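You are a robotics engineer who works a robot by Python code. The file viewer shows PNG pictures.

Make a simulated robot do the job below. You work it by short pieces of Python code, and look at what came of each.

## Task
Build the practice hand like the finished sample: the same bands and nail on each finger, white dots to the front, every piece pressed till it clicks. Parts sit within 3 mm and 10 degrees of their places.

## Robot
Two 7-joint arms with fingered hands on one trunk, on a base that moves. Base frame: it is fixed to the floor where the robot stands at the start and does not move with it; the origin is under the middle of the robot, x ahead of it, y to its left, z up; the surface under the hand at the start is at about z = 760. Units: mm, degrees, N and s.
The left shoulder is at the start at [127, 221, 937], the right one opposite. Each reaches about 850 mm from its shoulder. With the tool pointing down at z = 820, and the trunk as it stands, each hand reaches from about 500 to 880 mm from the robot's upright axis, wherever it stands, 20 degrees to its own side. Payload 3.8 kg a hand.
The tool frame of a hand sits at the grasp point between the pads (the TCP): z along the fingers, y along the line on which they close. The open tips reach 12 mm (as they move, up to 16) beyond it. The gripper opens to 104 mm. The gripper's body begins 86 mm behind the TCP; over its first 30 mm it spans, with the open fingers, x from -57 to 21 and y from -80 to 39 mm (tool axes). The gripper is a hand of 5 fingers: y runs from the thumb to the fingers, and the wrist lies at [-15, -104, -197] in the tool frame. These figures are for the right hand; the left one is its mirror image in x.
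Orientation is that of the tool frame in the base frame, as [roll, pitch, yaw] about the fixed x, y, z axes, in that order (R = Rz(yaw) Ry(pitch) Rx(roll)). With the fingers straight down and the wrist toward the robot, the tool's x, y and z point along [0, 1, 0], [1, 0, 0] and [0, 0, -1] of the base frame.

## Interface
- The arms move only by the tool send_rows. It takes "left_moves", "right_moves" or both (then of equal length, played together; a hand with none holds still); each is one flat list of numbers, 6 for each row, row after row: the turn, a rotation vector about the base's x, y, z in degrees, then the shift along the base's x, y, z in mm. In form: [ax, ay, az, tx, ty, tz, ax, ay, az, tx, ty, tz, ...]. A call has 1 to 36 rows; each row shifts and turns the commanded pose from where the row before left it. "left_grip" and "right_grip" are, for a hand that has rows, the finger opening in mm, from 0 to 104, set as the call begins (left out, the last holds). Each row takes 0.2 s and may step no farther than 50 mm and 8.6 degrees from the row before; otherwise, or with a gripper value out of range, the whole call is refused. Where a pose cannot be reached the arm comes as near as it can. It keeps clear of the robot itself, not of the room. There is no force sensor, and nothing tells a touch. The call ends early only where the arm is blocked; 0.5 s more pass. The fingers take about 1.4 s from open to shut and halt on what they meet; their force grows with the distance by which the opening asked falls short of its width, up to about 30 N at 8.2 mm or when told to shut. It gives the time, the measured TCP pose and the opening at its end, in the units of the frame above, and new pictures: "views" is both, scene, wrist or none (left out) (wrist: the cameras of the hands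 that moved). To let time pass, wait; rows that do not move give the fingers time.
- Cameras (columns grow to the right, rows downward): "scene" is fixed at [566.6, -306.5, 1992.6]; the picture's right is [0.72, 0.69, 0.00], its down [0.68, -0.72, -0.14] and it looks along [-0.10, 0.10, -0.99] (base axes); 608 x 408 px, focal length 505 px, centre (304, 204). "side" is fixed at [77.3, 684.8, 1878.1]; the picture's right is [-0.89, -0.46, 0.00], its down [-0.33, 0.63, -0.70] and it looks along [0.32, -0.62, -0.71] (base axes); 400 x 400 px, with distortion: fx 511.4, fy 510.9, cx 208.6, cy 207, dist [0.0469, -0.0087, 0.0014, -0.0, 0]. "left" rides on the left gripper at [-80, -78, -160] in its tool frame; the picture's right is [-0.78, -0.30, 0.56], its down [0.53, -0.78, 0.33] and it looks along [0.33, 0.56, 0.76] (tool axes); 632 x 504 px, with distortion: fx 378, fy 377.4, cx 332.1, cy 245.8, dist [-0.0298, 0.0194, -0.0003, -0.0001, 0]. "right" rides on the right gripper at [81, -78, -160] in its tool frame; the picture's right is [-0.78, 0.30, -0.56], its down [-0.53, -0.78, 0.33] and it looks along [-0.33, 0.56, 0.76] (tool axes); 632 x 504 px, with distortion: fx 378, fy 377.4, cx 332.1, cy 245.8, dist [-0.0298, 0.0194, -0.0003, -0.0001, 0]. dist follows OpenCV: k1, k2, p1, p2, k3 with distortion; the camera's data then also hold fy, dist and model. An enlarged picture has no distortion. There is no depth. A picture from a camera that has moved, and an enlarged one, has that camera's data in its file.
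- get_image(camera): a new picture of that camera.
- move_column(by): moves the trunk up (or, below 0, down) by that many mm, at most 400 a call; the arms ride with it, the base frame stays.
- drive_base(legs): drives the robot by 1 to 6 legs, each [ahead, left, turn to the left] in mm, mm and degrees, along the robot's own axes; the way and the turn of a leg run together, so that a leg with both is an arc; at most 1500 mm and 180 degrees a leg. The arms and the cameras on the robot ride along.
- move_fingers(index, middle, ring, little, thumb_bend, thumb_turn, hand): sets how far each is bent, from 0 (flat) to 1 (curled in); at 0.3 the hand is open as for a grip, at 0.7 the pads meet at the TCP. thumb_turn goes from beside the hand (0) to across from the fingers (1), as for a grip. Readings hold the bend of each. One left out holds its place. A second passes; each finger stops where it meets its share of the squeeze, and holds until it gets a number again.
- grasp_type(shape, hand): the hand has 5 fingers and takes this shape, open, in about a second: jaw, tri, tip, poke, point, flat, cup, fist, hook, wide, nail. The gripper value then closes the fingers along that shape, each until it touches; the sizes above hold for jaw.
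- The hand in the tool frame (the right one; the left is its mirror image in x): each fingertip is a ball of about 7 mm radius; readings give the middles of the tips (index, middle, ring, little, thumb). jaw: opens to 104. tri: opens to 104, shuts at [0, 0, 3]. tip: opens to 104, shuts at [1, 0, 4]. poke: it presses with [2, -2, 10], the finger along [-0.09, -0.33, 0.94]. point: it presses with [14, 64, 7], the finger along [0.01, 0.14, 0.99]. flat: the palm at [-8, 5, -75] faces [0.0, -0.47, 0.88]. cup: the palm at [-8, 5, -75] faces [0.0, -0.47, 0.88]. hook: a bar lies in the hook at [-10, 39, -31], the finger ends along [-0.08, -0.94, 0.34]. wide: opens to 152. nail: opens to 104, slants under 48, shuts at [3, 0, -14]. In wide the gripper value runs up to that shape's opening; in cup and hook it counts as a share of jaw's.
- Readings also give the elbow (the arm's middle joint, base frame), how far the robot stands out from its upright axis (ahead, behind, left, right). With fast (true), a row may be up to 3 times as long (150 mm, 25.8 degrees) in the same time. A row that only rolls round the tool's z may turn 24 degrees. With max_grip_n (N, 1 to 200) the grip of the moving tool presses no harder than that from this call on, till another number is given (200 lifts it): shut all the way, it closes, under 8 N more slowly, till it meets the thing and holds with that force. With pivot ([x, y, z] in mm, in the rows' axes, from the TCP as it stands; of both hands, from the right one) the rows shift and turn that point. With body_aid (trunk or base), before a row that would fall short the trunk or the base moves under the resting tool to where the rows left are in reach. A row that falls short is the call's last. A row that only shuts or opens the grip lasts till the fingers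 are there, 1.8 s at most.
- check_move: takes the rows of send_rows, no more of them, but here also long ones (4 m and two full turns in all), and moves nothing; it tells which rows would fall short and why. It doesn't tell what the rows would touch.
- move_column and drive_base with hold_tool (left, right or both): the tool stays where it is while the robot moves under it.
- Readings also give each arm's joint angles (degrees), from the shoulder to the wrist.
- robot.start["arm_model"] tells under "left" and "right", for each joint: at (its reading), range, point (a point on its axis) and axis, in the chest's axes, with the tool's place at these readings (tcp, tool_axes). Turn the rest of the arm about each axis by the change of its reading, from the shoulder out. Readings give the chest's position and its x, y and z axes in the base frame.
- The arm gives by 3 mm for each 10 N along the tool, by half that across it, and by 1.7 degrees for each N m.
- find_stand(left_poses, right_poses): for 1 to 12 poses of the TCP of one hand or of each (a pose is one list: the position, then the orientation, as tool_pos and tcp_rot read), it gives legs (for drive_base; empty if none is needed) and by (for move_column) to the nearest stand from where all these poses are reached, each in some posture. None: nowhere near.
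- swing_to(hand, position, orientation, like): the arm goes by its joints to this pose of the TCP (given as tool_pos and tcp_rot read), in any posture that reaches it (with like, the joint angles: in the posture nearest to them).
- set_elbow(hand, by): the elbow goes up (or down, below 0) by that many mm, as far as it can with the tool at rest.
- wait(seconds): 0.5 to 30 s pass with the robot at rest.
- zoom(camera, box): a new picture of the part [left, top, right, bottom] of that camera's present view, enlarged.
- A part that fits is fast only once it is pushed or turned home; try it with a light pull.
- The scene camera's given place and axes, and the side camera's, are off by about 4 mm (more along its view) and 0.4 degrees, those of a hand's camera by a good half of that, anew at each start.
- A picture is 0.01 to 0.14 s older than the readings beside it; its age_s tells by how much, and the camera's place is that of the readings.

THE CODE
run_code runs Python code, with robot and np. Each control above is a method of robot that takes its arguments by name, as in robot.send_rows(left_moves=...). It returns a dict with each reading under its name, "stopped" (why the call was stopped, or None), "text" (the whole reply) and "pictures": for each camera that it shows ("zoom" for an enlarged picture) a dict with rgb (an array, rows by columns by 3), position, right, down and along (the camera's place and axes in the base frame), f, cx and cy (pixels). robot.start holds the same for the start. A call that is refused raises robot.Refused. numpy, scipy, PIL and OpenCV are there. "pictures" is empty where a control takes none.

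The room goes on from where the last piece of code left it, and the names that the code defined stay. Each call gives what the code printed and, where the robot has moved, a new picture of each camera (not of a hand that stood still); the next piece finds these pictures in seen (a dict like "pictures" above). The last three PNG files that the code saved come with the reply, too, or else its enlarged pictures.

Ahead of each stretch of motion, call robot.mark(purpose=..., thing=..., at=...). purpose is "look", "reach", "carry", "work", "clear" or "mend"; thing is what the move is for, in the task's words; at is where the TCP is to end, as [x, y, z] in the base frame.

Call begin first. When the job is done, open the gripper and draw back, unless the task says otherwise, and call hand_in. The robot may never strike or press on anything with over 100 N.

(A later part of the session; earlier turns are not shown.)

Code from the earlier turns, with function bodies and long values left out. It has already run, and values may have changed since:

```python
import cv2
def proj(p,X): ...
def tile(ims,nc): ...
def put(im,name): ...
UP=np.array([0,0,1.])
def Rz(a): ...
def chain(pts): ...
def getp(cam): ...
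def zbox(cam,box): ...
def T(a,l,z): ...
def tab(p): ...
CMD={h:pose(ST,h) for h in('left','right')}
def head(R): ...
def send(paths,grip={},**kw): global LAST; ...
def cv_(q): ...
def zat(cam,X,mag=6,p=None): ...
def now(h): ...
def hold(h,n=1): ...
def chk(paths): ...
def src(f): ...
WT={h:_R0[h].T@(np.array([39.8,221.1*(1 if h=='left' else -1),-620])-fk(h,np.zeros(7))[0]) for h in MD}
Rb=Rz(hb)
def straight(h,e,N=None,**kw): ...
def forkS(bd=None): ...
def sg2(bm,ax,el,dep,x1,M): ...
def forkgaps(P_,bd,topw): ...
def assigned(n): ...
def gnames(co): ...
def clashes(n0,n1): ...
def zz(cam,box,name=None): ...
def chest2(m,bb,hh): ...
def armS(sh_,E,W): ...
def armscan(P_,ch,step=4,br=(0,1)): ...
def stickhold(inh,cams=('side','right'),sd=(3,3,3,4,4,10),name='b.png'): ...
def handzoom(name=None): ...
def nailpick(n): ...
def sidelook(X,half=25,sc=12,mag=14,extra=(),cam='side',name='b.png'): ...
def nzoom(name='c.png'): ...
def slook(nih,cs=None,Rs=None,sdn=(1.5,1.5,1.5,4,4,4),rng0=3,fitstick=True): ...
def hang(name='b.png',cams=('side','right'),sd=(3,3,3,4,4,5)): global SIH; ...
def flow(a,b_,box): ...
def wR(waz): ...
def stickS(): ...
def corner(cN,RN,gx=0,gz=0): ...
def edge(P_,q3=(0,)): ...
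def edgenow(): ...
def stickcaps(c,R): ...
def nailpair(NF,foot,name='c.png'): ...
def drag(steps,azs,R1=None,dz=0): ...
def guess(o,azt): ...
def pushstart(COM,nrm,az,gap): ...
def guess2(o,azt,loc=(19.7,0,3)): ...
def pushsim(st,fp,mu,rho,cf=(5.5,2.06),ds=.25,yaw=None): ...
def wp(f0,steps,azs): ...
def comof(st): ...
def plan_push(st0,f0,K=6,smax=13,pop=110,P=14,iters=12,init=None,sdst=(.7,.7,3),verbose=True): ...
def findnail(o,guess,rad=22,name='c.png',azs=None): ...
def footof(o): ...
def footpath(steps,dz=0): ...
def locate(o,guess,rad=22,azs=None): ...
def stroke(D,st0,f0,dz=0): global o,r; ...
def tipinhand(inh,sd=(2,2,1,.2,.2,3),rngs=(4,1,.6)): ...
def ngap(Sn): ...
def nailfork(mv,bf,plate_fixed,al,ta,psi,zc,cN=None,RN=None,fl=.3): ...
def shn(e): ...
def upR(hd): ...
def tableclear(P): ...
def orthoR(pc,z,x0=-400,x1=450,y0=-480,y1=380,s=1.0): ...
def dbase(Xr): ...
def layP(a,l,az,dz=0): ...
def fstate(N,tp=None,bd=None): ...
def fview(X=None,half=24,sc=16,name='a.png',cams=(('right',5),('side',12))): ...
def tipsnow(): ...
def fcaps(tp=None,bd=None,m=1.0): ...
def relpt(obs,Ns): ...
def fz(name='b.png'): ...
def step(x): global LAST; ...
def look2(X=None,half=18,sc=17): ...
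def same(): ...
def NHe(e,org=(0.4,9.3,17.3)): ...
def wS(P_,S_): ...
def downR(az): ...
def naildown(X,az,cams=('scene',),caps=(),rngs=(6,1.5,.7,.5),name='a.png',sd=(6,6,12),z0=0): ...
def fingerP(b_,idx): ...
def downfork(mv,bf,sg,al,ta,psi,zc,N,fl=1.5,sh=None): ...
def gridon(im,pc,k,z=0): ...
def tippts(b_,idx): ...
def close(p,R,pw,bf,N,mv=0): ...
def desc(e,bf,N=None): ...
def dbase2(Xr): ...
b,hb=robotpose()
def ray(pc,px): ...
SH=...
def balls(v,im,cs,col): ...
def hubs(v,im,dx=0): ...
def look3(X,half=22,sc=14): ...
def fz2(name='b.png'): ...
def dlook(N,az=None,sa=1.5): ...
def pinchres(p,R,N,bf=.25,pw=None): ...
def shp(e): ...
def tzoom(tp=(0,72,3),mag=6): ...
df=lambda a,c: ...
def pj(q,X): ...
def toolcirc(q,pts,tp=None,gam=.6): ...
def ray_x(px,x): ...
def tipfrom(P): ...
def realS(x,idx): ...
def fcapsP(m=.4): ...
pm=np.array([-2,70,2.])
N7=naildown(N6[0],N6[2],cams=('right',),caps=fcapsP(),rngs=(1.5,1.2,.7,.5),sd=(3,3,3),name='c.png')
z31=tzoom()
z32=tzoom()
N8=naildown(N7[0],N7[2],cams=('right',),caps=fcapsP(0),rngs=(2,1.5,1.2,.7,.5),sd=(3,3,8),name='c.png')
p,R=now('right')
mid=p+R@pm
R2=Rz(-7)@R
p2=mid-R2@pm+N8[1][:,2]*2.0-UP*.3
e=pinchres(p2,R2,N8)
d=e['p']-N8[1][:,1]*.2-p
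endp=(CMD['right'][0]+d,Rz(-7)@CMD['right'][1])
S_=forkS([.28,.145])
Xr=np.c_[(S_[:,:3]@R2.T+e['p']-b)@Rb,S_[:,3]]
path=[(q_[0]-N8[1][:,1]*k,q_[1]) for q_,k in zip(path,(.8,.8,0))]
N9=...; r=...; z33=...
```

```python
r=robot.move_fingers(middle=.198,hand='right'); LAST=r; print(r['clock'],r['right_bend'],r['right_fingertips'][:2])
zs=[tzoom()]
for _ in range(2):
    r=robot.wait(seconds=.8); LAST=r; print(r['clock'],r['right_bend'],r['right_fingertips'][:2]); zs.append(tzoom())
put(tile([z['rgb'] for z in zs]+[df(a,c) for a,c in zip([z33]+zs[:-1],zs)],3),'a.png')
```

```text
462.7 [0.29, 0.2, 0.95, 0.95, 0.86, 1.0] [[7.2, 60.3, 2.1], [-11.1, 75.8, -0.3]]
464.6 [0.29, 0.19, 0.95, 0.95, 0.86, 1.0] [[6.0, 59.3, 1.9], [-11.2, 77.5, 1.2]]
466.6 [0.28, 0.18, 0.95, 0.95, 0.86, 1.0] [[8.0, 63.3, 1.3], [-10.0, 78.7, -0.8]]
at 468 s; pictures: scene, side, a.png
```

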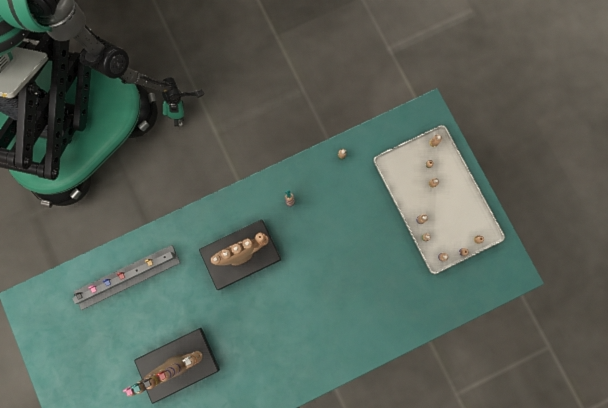

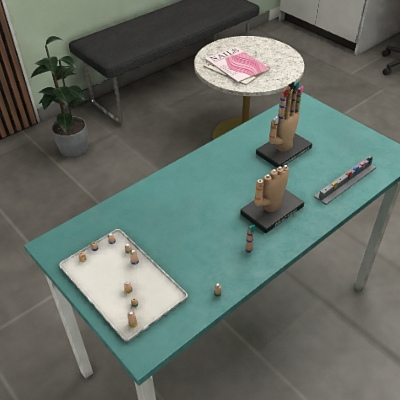

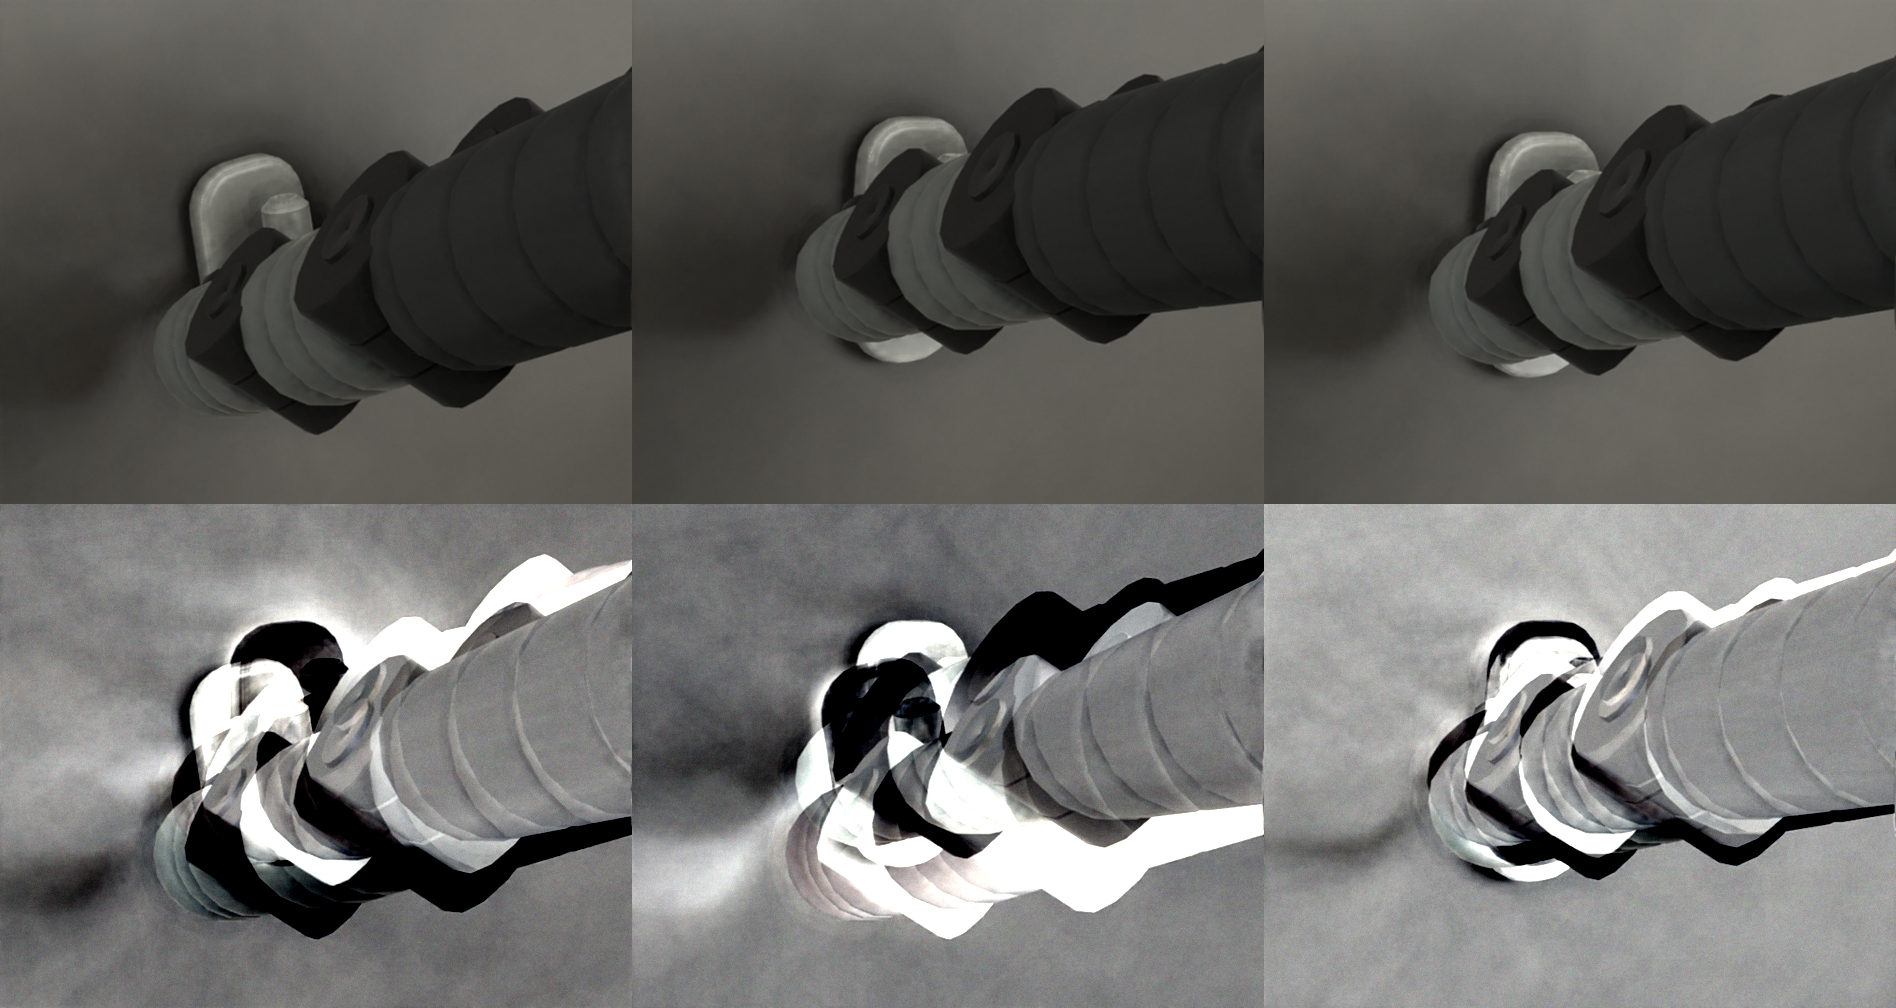

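```python
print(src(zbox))
pcr=cv_(getp('right')); p,R=now('right'); u_,v_=proj(pcr,p+R@np.array([0,72,3.])); FB=[float(u_-632/12),float(v_-504/12),float(u_+632/12),float(v_+504/12)]; print(FB)
def fz_(): return zbox('right',FB)
zs=[fz_()]
for _ in range(2):
    r=robot.wait(seconds=.5); LAST=r; print(r['clock'],r['right_bend'],r['right_fingertips'][:2]); zs.append(fz_())
put(tile([z['rgb'] for z in zs]+[df(a,c) for a,c in zip([z33]+zs[:-1],zs)],3),'a.png')
```

```text
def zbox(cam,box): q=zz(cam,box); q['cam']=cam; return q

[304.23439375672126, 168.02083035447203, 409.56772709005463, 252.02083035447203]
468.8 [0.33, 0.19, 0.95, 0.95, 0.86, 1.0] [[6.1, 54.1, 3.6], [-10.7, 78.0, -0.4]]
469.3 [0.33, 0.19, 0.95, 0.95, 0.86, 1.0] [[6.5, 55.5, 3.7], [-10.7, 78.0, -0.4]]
at 469 s; pictures: scene, right, side, a.png
```

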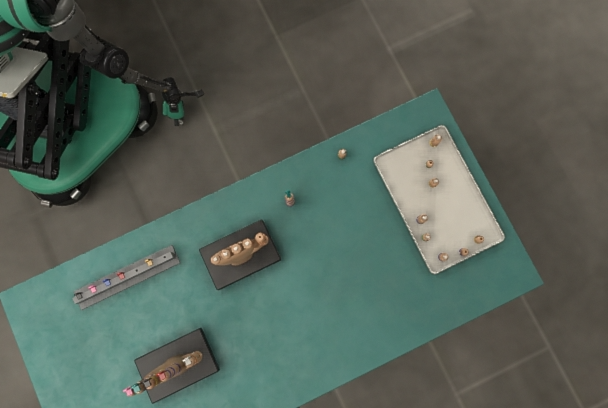

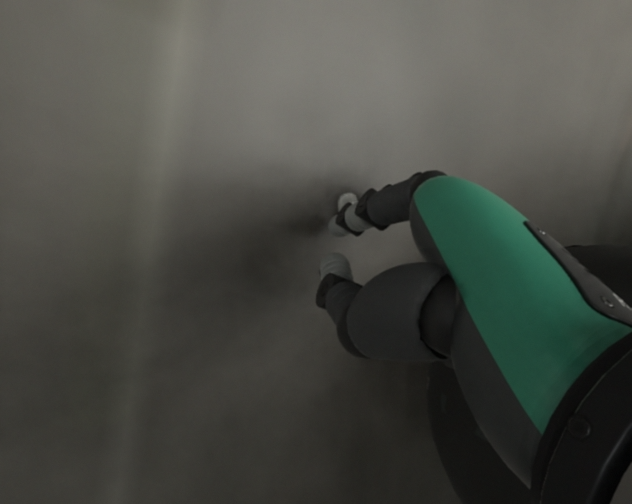

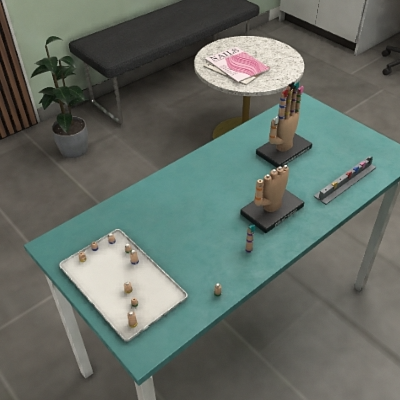

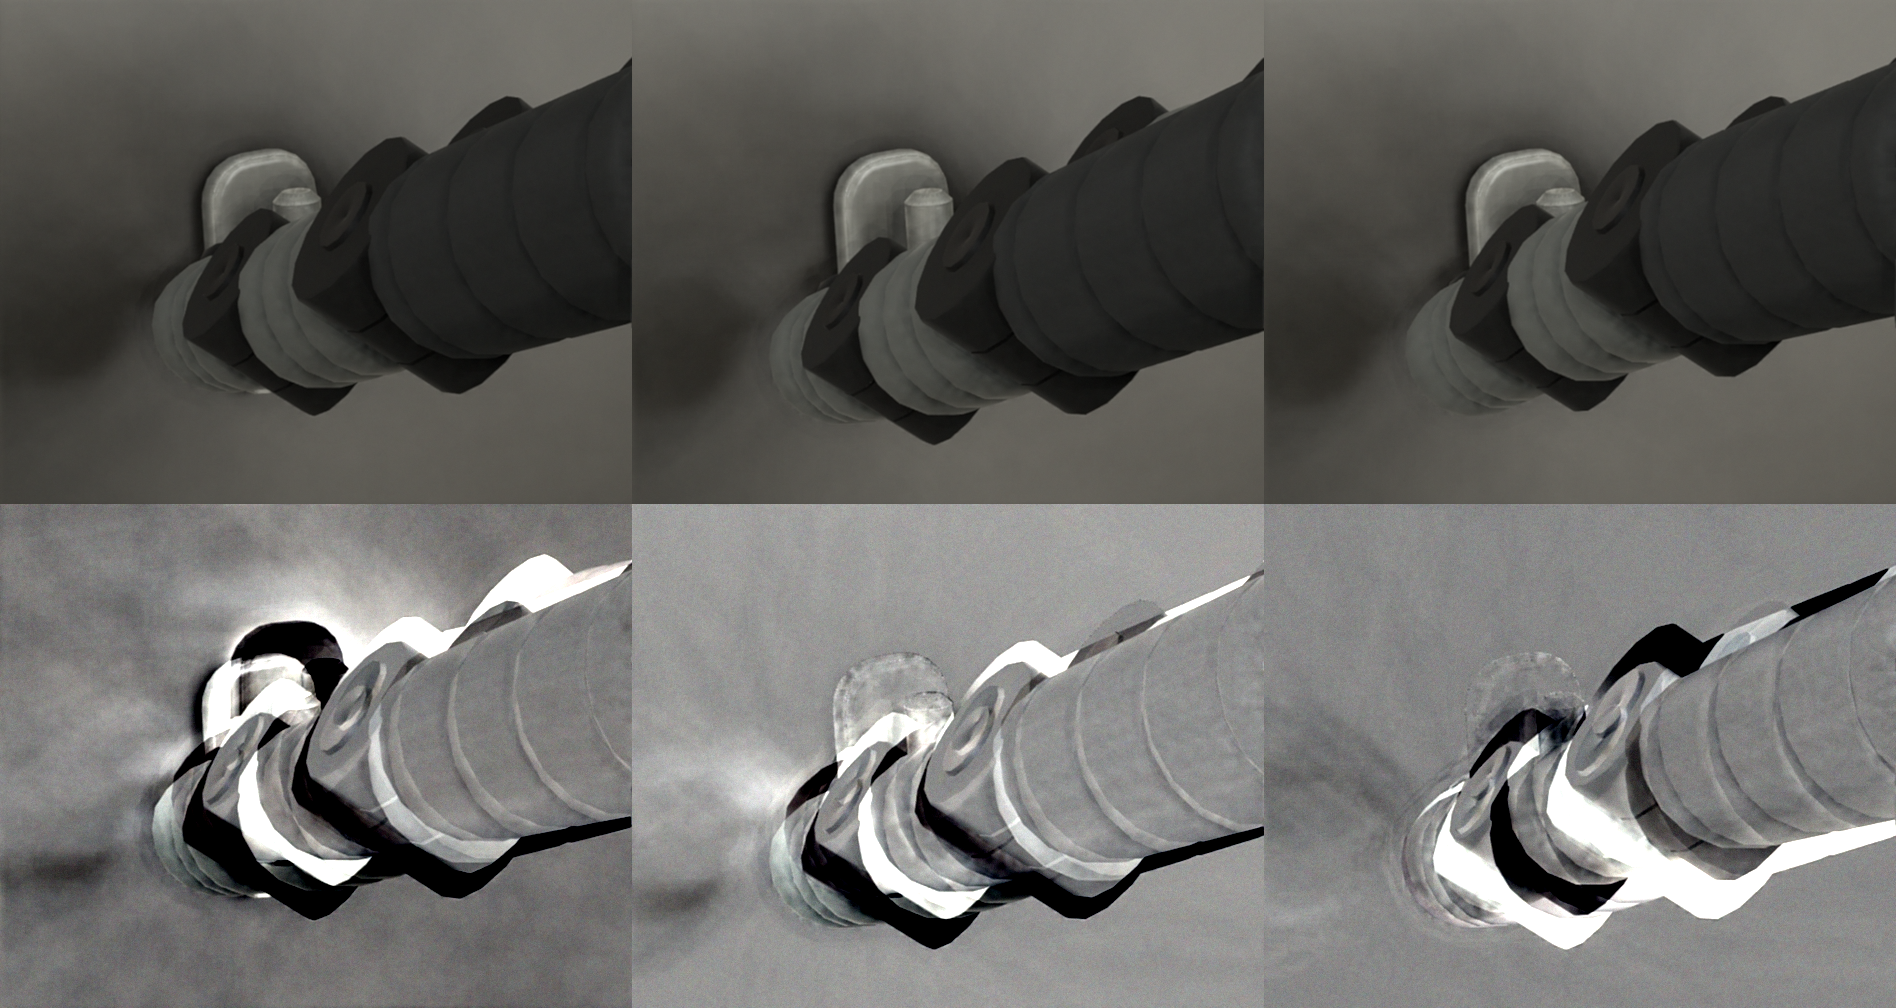

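```python
r=robot.move_fingers(index=.32,middle=.13,hand='right'); LAST=r; print(r['clock'],r['right_bend'],r['right_fingertips'][:2])
N10=naildown(N9[0],N9[2],cams=('right',),caps=fcaps(m=1),rngs=(3,2,1.5,1.2,.7,.5),sd=(4,4,8),name='c.png')
for mv,sg,bfs in((0,1,(.10,.12,.14)),(1,-1,(.1,.12,.14))):
  for bf in bfs:
    for al,ta in((0,0),(3,0),(3,6),(-3,0),(-3,-6)):
      o=downfork(mv,bf,sg,al,ta,0,1.9,N10,fl=3.0)
      if o is None: print(mv,bf,None); continue
      bd=[bf,o['bc']] if mv==0 else [o['bc'],bf]
      S_=forkS(bd); W_=S_[:,:3]@o['R'].T+o['p']; Xr=np.c_[(W_-b)@Rb,S_[:,3]]; dd=dbase2(Xr)
      pl=o['R'].T@o['pw']
      print(mv,bf,al,ta,shn(o)[:86],'open %.1f'%o['open'],'ang %.0f'%np.degrees(np.arccos(abs(pl[0]))),'head %.1f'%head(o['R']),'base %.1f'%dd.min(),'D %.1f'%np.linalg.norm(o['W']-SH))
```

```text
470.3 [0.32, 0.13, 0.95, 0.95, 0.86, 1.0] [[5.8, 55.7, 3.9], [-10.6, 86.6, -3.3]]
('right',) nail [-164.71 -278.56    9.8 ] top end az (table) -160.6
0 0.1 0 0 bc 0.019 cone 20/1 cf [-0.7 -5.4  1.9] cm [-4.1  5.4  0. ] parts 2.00/1.71 h 10.5/10.5 open 2.1 ang 33 head -23.4 base 33.0 D 629.1
0 0.1 3 0 bc 0.022 cone 15/9 cf [-1.9 -5.4  1.9] cm [-4.1  5.4  0. ] parts 2.00/1.71 h 11.7/10.4 open 2.4 ang 32 head -21.7 base 28.5 D 622.1
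0 0.1 3 6 bc 0.024 cone 13/15 cf [-2.3 -5.4  2. ] cm [-4.1  5.4  0.2] parts 2.00/1.71 h 12.1/10. open 2.5 ang 32 head -18.8 base 17.0 D 618.3
0 0.1 -3 0 bc 0.019 cone 22/5 cf [-0.2 -5.4  1.9] cm [-4.1  5.4  0. ] parts 2.00/1.71 h 10.0/11.3 open 2.2 ang 35 head -25.0 base 37.3 D 636.3
0 0.1 -3 -6 bc 0.019 cone 22/5 cf [-0.2 -5.4  2. ] cm [-4.1  5.4  0. ] parts 2.00/1.71 h 10.0/11.3 open 2.2 ang 35 head -28.3 base 47.8 D 643.2
0 0.12 0 0 bc 0.037 cone 20/5 cf [-0.6 -5.4  1.9] cm [-4.1  5.4  0. ] parts 2.00/1.71 h 10.4/10.4 open 4.5 ang 35 head -24.7 base 34.0 D 630.2
0 0.12 3 0 bc 0.039 cone 15/6 cf [-1.8 -5.4  1.9] cm [-4.1  5.4  0. ] parts 2.00/1.71 h 11.6/10.3 open 4.7 ang 33 head -23.0 base 29.5 D 623.1
0 0.12 3 6 bc 0.041 cone 12/11 cf [-2.2 -5.4  2. ] cm [-4.1  5.4  0.6] parts 2.00/1.71 h 12.0/10. open 4.8 ang 33 head -20.2 base 18.0 D 619.3
0 0.12 -3 0 bc 0.037 cone 22/6 cf [-0.2 -5.4  1.9] cm [-4.1  5.4  0. ] parts 2.00/1.71 h 10.0/11.3 open 4.6 ang 37 head -26.2 base 38.3 D 637.4
0 0.12 -3 -6 bc 0.037 cone 22/2 cf [-0.2 -5.4  2. ] cm [-4.1  5.4  0. ] parts 2.00/1.71 h 10.0/11.3 open 4.7 ang 37 head -29.3 base 48.7 D 644.3
0 0.14 0 0 bc 0.054 cone 21/4 cf [-0.5 -5.4  1.9] cm [-4.1  5.4  0. ] parts 2.00/1.71 h 10.3/10.3 open 7.0 ang 36 head -25.9 base 34.9 D 631.2
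0 0.14 3 0 bc 0.056 cone 16/8 cf [-1.7 -5.4  1.9] cm [-4.1  5.4  0. ] parts 2.00/1.71 h 11.5/10.2 open 7.3 ang 35 head -24.3 base 30.4 D 624.0
0 0.14 3 6 bc 0.058 cone 14/11 cf [-2.1 -5.4  2. ] cm [-4.1  5.4  0.3] parts 2.00/1.71 h 11.9/10. open 7.3 ang 35 head -21.5 base 18.9 D 620.3
0 0.14 -3 0 bc 0.054 cone 22/4 cf [-0.2 -5.4  1.9] cm [-4.1  5.4  0. ] parts 2.00/1.71 h 10.0/11.3 open 7.2 ang 38 head -27.2 base 39.2 D 638.4
0 0.14 -3 -6 bc 0.054 cone 22/3 cf [-0.2 -5.4  2. ] cm [-4.1  5.4  0. ] parts 2.00/1.71 h 10.0/11.3 open 7.3 ang 38 head -30.3 base 49.5 D 645.3
1 0.1 0 0 bc 0.027 cone 10/16 cf [-4.1  5.4  0.3] cm [-1.2 -5.4  0. ] parts 1.65/2.00 h 11.3/11. open 3.5 ang 29 head 22.0 base 28.3 D 623.4
1 0.1 3 0 bc 0.026 cone 10/20 cf [-4.1  5.4  0.3] cm [-0.4 -5.4  0. ] parts 1.65/2.00 h 11.8/10. open 3.4 ang 31 head 18.4 base 32.4 D 630.1
1 0.1 3 6 bc 0.028 cone 15/18 cf [-4.1  5.4  0. ] cm [-0.7 -5.4  0. ] parts 1.65/2.00 h 12.4/11. open 3.5 ang 31 head 18.2 base 35.5 D 636.7
1 0.1 -3 0 bc 0.029 cone 15/10 cf [-4.1  5.4  0.3] cm [-2.4 -5.4  0. ] parts 1.65/2.00 h 11.1/12. open 3.7 ang 27 head 25.5 base 24.4 D 617.3
1 0.1 -3 -6 bc 0.028 cone 13/10 cf [-4.1  5.4  0.9] cm [-2.3 -5.4  0. ] parts 1.65/2.00 h 10.7/12. open 3.6 ang 27 head 24.9 base 15.3 D 614.2
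1 0.12 0 0 bc 0.042 cone 12/15 cf [-4.1  5.4  0. ] cm [-1.4 -5.4  0. ] parts 1.65/2.00 h 11.5/11. open 5.5 ang 30 head 26.9 base 27.0 D 620.4
1 0.12 3 0 bc 0.040 cone 9/20 cf [-4.1  5.4  0. ] cm [-0.5 -5.4  0. ] parts 1.65/2.00 h 11.9/10.6 open 4.6 ang 32 head 23.3 base 30.7 D 626.8
1 0.12 3 6 bc 0.042 cone 15/18 cf [-4.1  5.4  0. ] cm [-0.8 -5.4  0. ] parts 1.65/2.00 h 12.5/11. open 4.6 ang 32 head 23.9 base 34.9 D 633.5
1 0.12 -3 0 bc 0.044 cone 17/9 cf [-4.1  5.4  0. ] cm [-2.7 -5.4  0. ] parts 1.65/2.00 h 11.3/12.6 open 6.1 ang 29 head 30.4 base 23.3 D 614.8
1 0.12 -3 -6 bc 0.044 cone 16/8 cf [-4.1  5.4  0.5] cm [-2.6 -5.4  0. ] parts 1.65/2.00 h 11.0/12.3 open 6.0 ang 29 head 29.2 base 13.7 D 611.6
1 0.14 0 0 bc 0.057 cone 13/14 cf [-4.1  5.4  0. ] cm [-1.6 -5.4  0. ] parts 1.65/2.00 h 11.7/11. open 7.0 ang 32 head 31.9 base 25.8 D 617.4
1 0.14 3 0 bc 0.055 cone 8/21 cf [-4.1  5.4  0. ] cm [-0.4 -5.4  0. ] parts 1.65/2.00 h 12.0/10.7 open 6.0 ang 33 head 28.4 base 29.5 D 623.3
1 0.14 3 6 bc 0.057 cone 15/17 cf [-4.1  5.4  0. ] cm [-0.8 -5.4  0. ] parts 1.65/2.00 h 12.5/11. open 5.9 ang 33 head 29.7 base 34.2 D 630.1
1 0.14 -3 0 bc 0.059 cone 19/8 cf [-4.1  5.4  0. ] cm [-2.8 -5.4  0. ] parts 1.65/2.00 h 11.5/12.8 open 8.1 ang 30 head 35.3 base 22.1 D 612.3
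1 0.14 -3 -6 bc 0.059 cone 18/8 cf [-4.1  5.4  0.1] cm [-2.8 -5.4  0. ] parts 1.65/2.00 h 11.3/12.6 open 8.4 ang 30 head 33.6 base 11.5 D 609.0
at 470 s; pictures: scene, side, c.png
```

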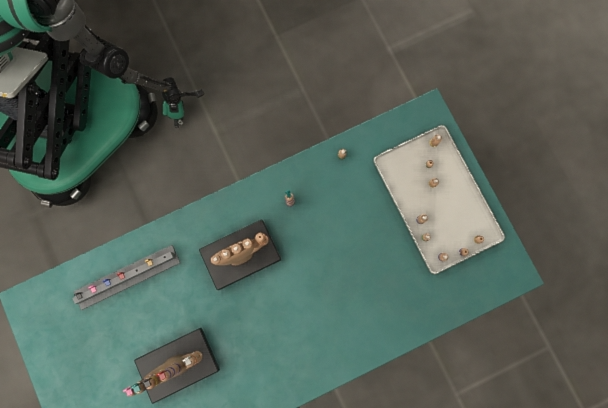

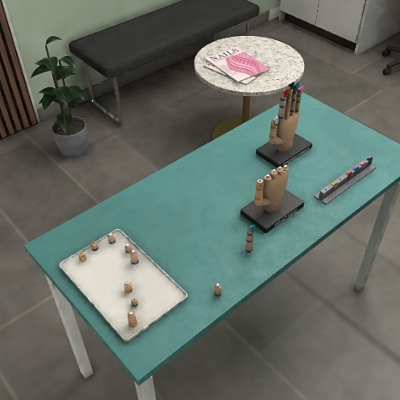

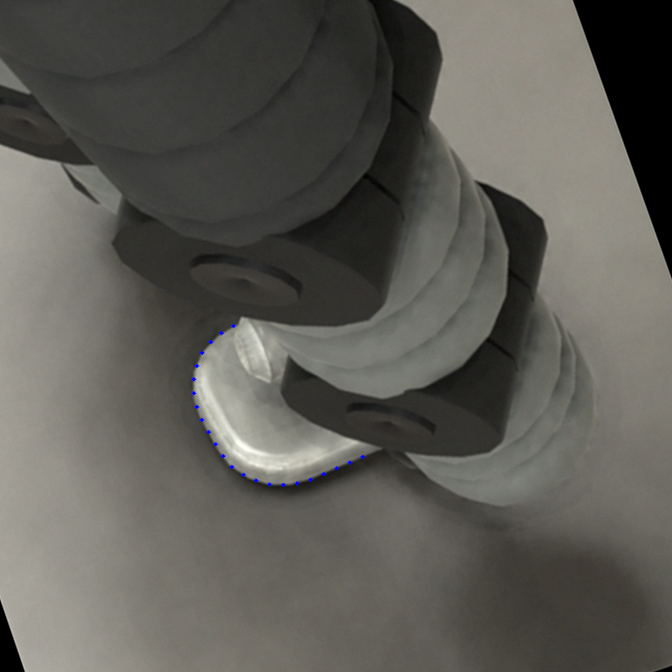

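```python
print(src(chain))
def spreadS():
    S_=[]
    for x0,x1,L in((13,20,89),(-9.5,-11,97),(-28,-38,93),(-46,-64,76)):
        for th in (55,35,15):
            u=np.array([0,np.sin(np.radians(th)),np.cos(np.radians(th))]); S_+=chain([(x0,25,-78,10),tuple(np.array([x1,25,-78])+u*L)+(8,)])
    S_+=chain([(3,-27,-78,19),(55,-10,-40,9)])+chain([(3,-27,-78,19),(0,-60,2,9)])
    for x in(8,-10,-28,-44): S_+=chain([(x,24,-80,15),(x,-40,-118,17)])
    S_+=chain([(-15,-45,-125,38),(-15,-104,-197,42)])+[(81,-78,-160,22)]
    return np.array(S_)
p,R=now('right'); S_=spreadS()
for dz in (25,35,45):
    W_=S_[:,:3]@R.T+p+UP*dz; Xr=np.c_[(W_-b)@Rb,S_[:,3]]; dd=dbase2(Xr); print(dz,'base',dd.min().round(1),S_[dd.argmin()].round(),'floor',(W_[:,2]-S_[:,3]).min().round(1))
print(R.round(2), tab(R[:,0]),tab(R[:,1]),tab(R[:,2]))
```

```text
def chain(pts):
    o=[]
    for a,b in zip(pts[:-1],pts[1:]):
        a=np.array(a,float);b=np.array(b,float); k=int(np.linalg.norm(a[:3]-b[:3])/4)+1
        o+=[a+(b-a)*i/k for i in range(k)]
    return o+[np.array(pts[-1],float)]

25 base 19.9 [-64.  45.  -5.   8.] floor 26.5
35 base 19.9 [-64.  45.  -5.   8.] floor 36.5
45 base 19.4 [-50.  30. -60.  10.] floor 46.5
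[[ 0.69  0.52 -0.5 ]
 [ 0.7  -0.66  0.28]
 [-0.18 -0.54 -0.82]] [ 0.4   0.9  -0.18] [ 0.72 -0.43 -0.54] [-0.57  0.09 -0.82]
at 470 s; pictures: none, as the robot has not moved
```

```python
robot.mark(purpose='mend',thing='white nail',at=[float(x) for x in CMD['right'][0]+T(-8,14,28)])
s=CMD['right']; r=send({'right':[(s[0]+d,s[1]) for d in(T(0,0,8),T(-3,5,20),T(-8,14,28))]},max_grip_n=30)
r=robot.grasp_type(shape='cup',hand='right'); LAST=r; print(r['clock'],r['right_opening'],r['right_bend'],r['right_fingertips'])
im=getp('right')['rgb']; put(cv2.resize(np.clip(255*(im/255.)**.6,0,255).astype(np.uint8),None,fx=2,fy=2,interpolation=cv2.INTER_CUBIC),'a.png')
p,R=now('right'); q=zat('scene',p+R@[-11,80,-40],mag=8); put(cv2.resize(np.clip(255*(q['rgb']/255.)**.6,0,255).astype(np.uint8),None,fx=2,fy=2,interpolation=cv2.INTER_CUBIC),'b.png')
```

```text
right t 471.3 tab [-222.04 -232.82   78.7 ] head -31.0 err [ 0.49  0.54 -3.17] rot [ 0.15 -0.19 -0.04] open 25.6 q [ 10.  10.  18.  47.  34. -43. 123.] chest z 889.4
472.2 52.5 [0.0, 0.0, 0.03, 0.06, 0.74, 0.33] [[19.9, 98.1, -26.3], [-9.4, 110.5, -24.5], [-38.5, 93.5, -19.8], [-64.9, 68.5, -31.9], [55.1, 39.1, -34.1]]
at 472 s; pictures: scene, right, side, a.png, b.png
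```

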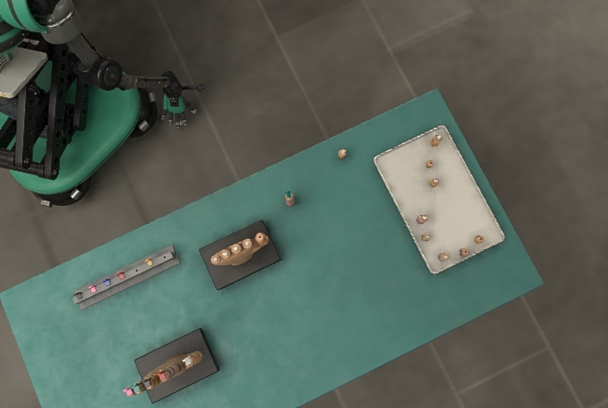

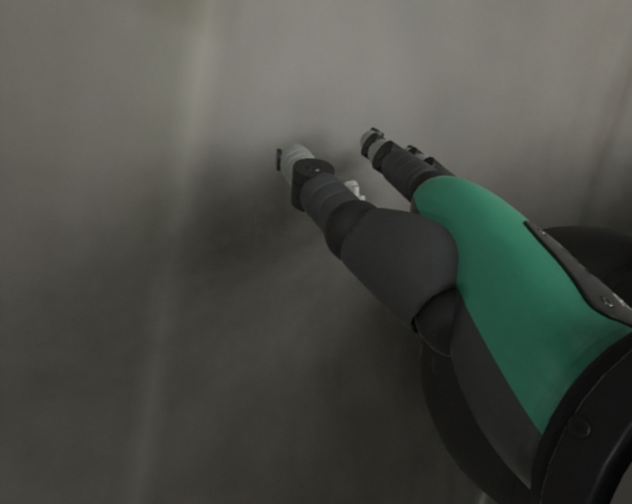

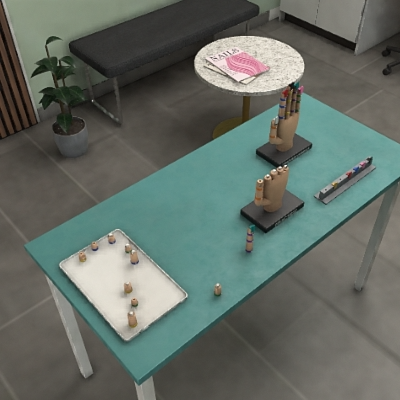

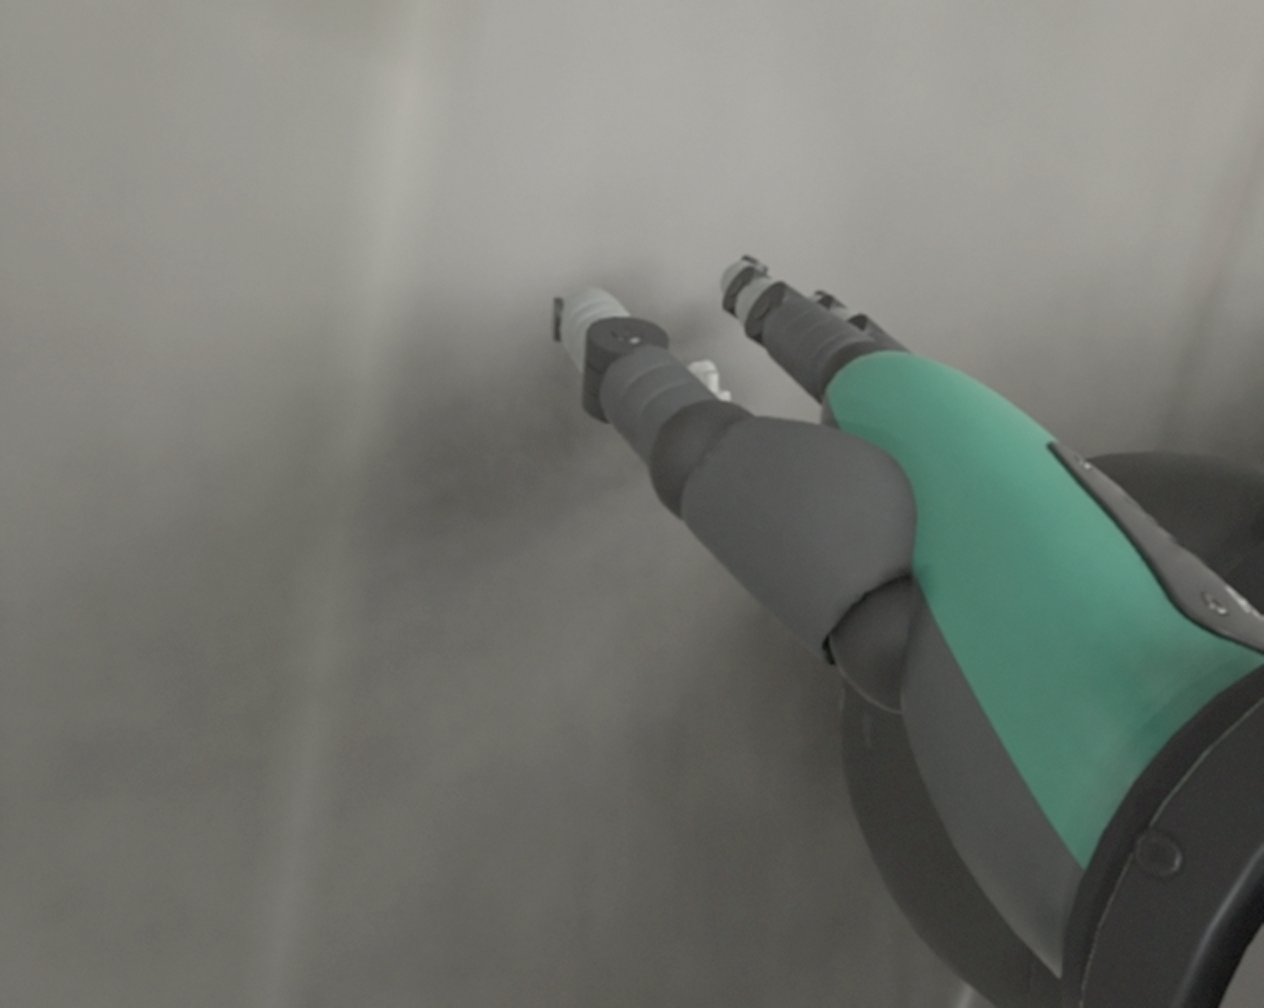

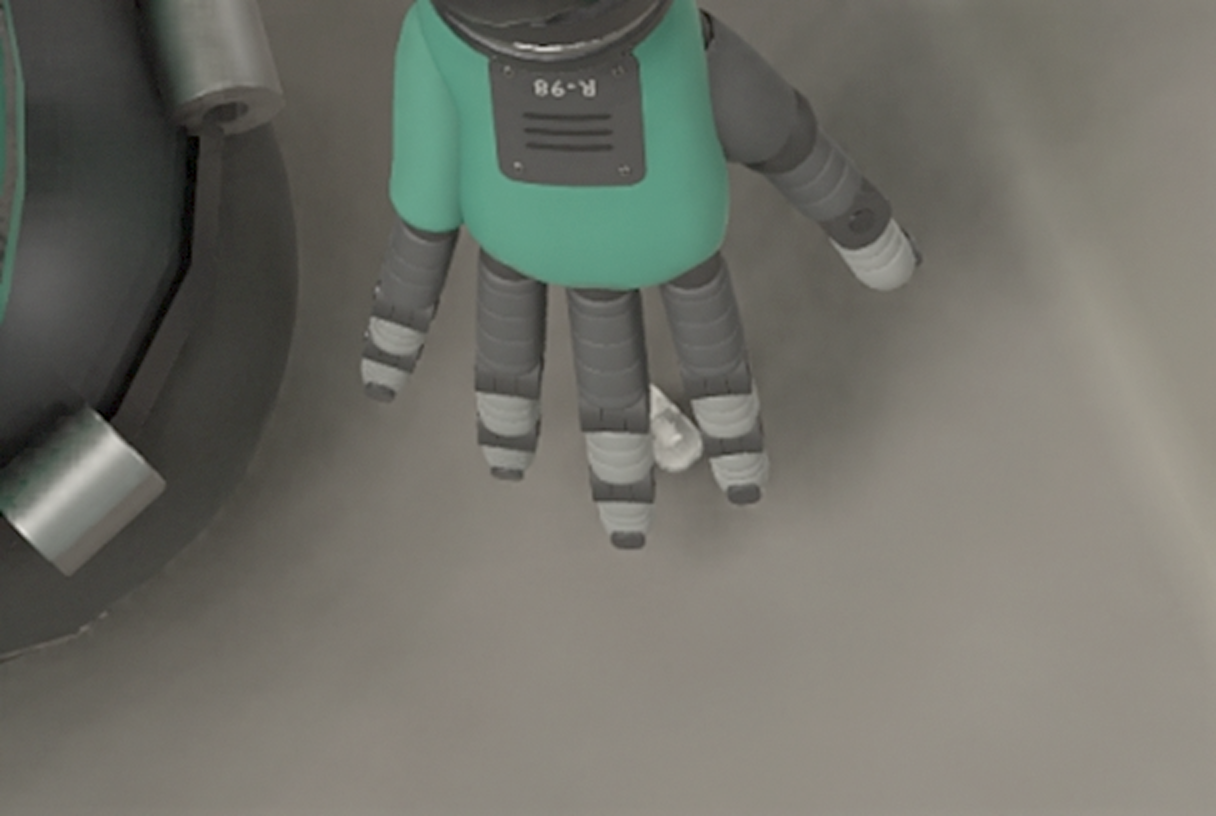

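```python
CUP={104:np.array(r['right_fingertips'])}
def scview(name='b.png',mag=9):
    p,R=now('right'); q=zat('scene',p+R@[-5,80,-30],mag=mag); return np.clip(255*(q['rgb']/255.)**.6,0,255).astype(np.uint8)
ims=[]
for g_ in (88,70):
    r=send({'right':hold('right',1)},{'right':g_}); f=np.array(r['right_fingertips']); CUP[g_]=f; print(g_,r['right_opening'],r['right_bend'],f.tolist(),'reach',np.linalg.norm(f-WT['right'],axis=1).round(1)); ims.append(scview())
put(tile(ims,2),'b.png')
```

```text
right t 473.4 tab [-222.1  -232.94   78.5 ] head -30.9 err [ 0.43  0.41 -3.37] rot [ 0.1  -0.06  0.14] open 55.9 q [ 10.  10.  18.  46.  34. -43. 123.] chest z 889.4
88 55.9 [0.0, 0.0, 0.0, 0.02, 0.78, 0.25] [[18.5, 95.0, -23.2], [-9.0, 105.4, -17.4], [-38.0, 97.7, -23.1], [-63.2, 70.5, -33.3], [53.0, 39.9, -35.2]] reach [266.8 276.4 267.8 244.5 227.4]
right t 474.4 tab [-222.06 -233.04   78.5 ] head -30.9 err [ 0.46  0.32 -3.37] rot [ 0.1  -0.06  0.14] open 43.7 q [ 10.  10.  18.  46.  34. -43. 123.] chest z 889.4
70 43.7 [0.06, 0.04, 0.05, 0.07, 0.78, 0.25] [[17.8, 89.6, -17.8], [-9.4, 100.6, -13.4], [-37.0, 91.4, -18.1], [-61.8, 69.1, -31.0], [53.0, 39.9, -35.2]] reach [266.3 275.4 266.3 244.8 227.4]
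at 474 s; pictures: scene, right, side, b.png
```

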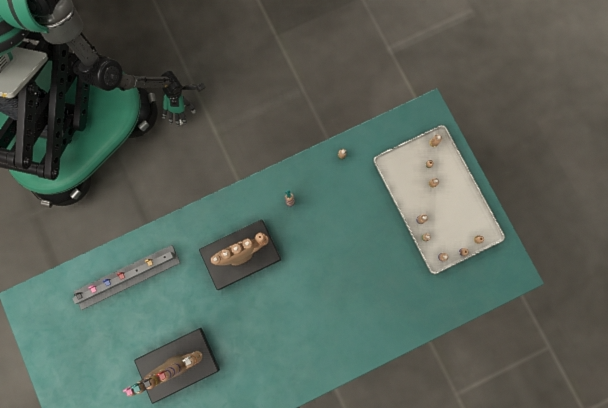

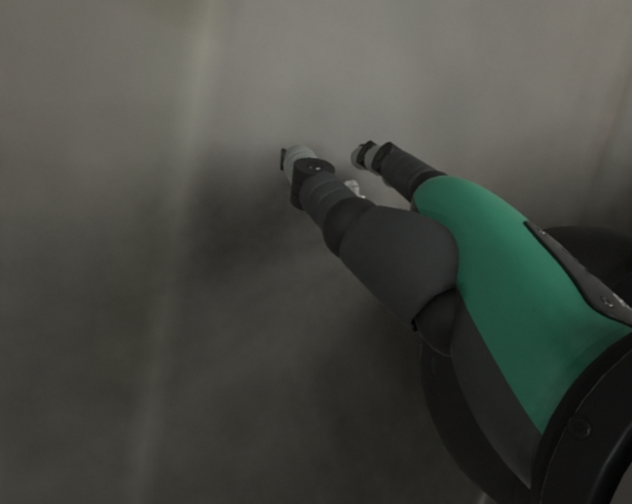

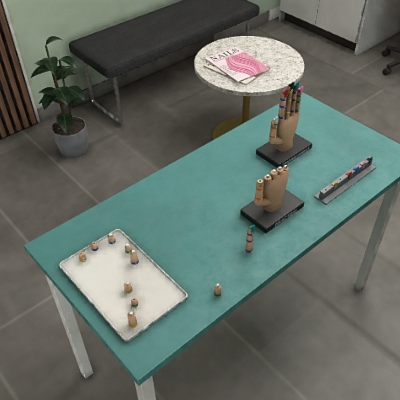

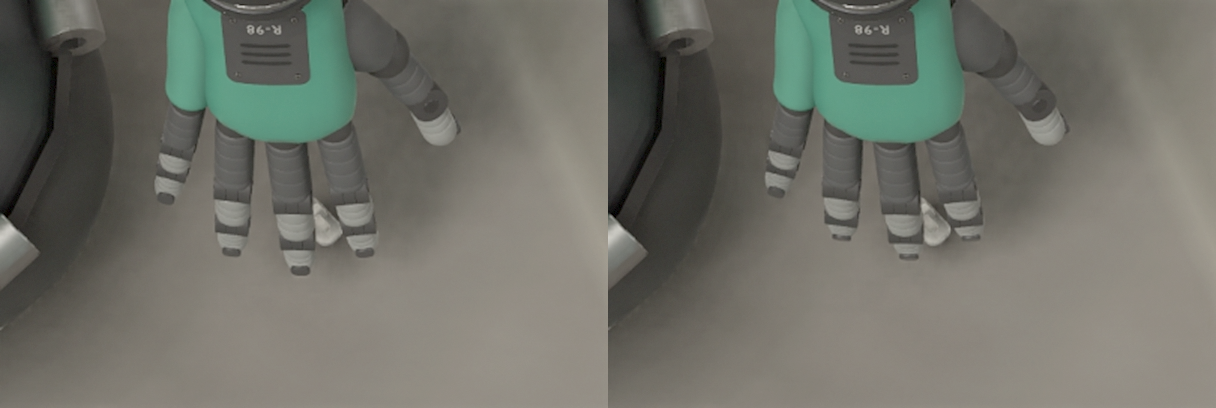

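```python
ims=[]
for g_ in (30,):
    r=send({'right':hold('right',1)},{'right':g_}); f=np.array(r['right_fingertips']); CUP[g_]=f; print(g_,r['right_opening'],r['right_bend'],f.tolist(),'reach',np.linalg.norm(f-WT['right'],axis=1).round(1)); ims.append(scview())
im=getp('right')['rgb']; ims.append(cv2.resize(np.clip(255*(im/255.)**.6,0,255).astype(np.uint8)[100:304,220:524],None,fx=2,fy=2,interpolation=cv2.INTER_CUBIC))
put(tile(ims,2),'b.png')
```

```text
right t 475.9 tab [-222.06 -233.04   78.5 ] head -30.9 err [ 0.46  0.32 -3.37] rot [ 0.1  -0.06  0.14] open 15.6 q [ 10.  10.  18.  46.  34. -43. 123.] chest z 889.4
30 15.6 [0.2, 0.16, 0.19, 0.3, 0.77, 0.25] [[15.7, 73.9, -7.0], [-9.1, 82.3, 0.5], [-35.0, 75.1, -6.4], [-58.7, 56.0, -21.3], [53.1, 41.1, -35.1]] reach [262.5 272.  262.7 242.  228.2]
at 476 s; pictures: scene, right, side, b.png
```

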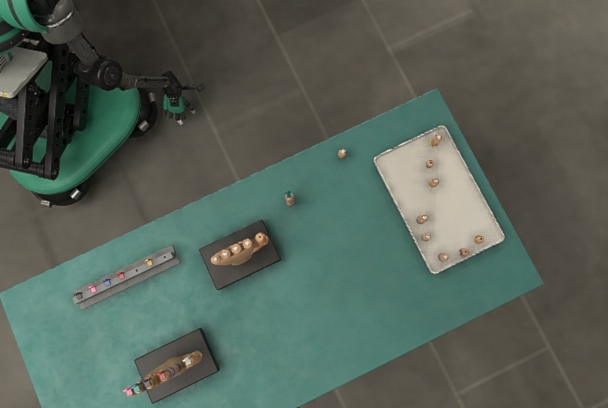

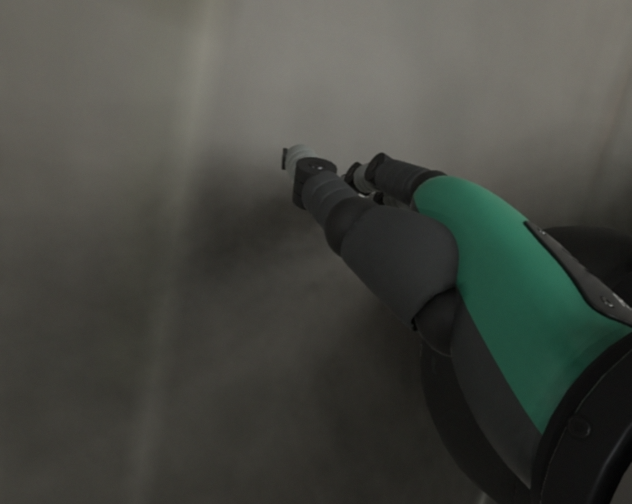

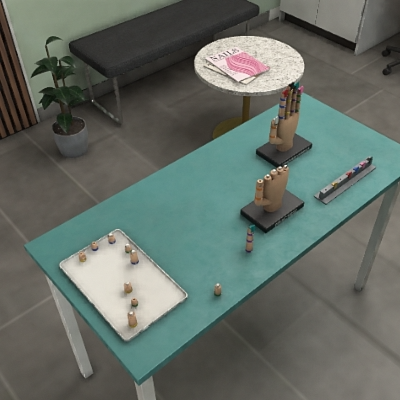

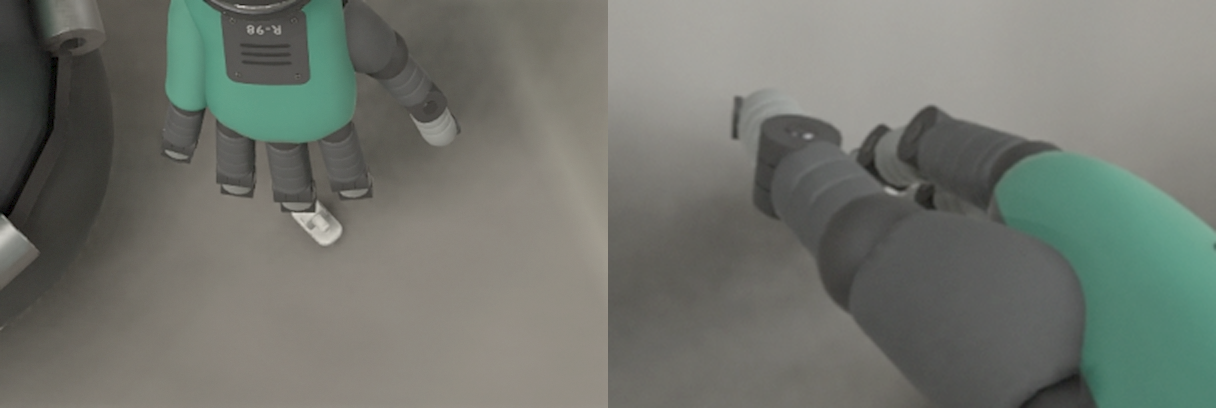

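```python
r=robot.move_fingers(index=.31,middle=.14,ring=.95,little=.95,thumb_bend=.85,thumb_turn=1,hand='right'); LAST=r; print(r['clock'],r['right_bend'],r['right_fingertips'])
r=robot.wait(seconds=.5); LAST=r; print(r['clock'],r['right_bend'],r['right_fingertips'])
def wide_(): 
    im=getp('right')['rgb']; return cv2.resize(np.clip(255*(im/255.)**.6,0,255).astype(np.uint8)[130:340,270:530],None,fx=3,fy=3,interpolation=cv2.INTER_CUBIC)
w0=wide_(); za=fz_()
r=robot.move_fingers(thumb_bend=1.0,hand='right'); LAST=r; print(r['clock'],r['right_bend'],r['right_fingertips'])
w1=wide_(); zb=fz_()
put(tile([w0,w1],2),'b.png'); put(tile([za['rgb'],zb['rgb'],df(za,zb)],3),'a.png')
```

```text
477.2 [0.33, 0.14, 0.64, 0.7, 0.94, 0.3] [[6.4, 55.6, 4.1], [-10.4, 86.5, -4.1], [-28.4, 14.7, 0.3], [-49.6, 10.2, -14.2], [51.1, 21.4, -26.0]]
477.7 [0.31, 0.14, 0.77, 0.79, 0.92, 0.31] [[6.4, 57.2, 2.7], [-10.4, 86.5, -4.1], [-24.7, -9.0, -12.4], [-40.9, -10.4, -24.2], [50.2, 21.4, -24.9]]
479.0 [0.31, 0.14, 0.9, 0.91, 1.0, 0.19] [[6.4, 57.2, 2.7], [-10.4, 86.5, -4.1], [-22.6, -20.0, -41.2], [-36.2, -18.0, -49.3], [34.9, 38.8, -43.6]]
at 479 s; pictures: scene, right, side, b.png, a.png
```

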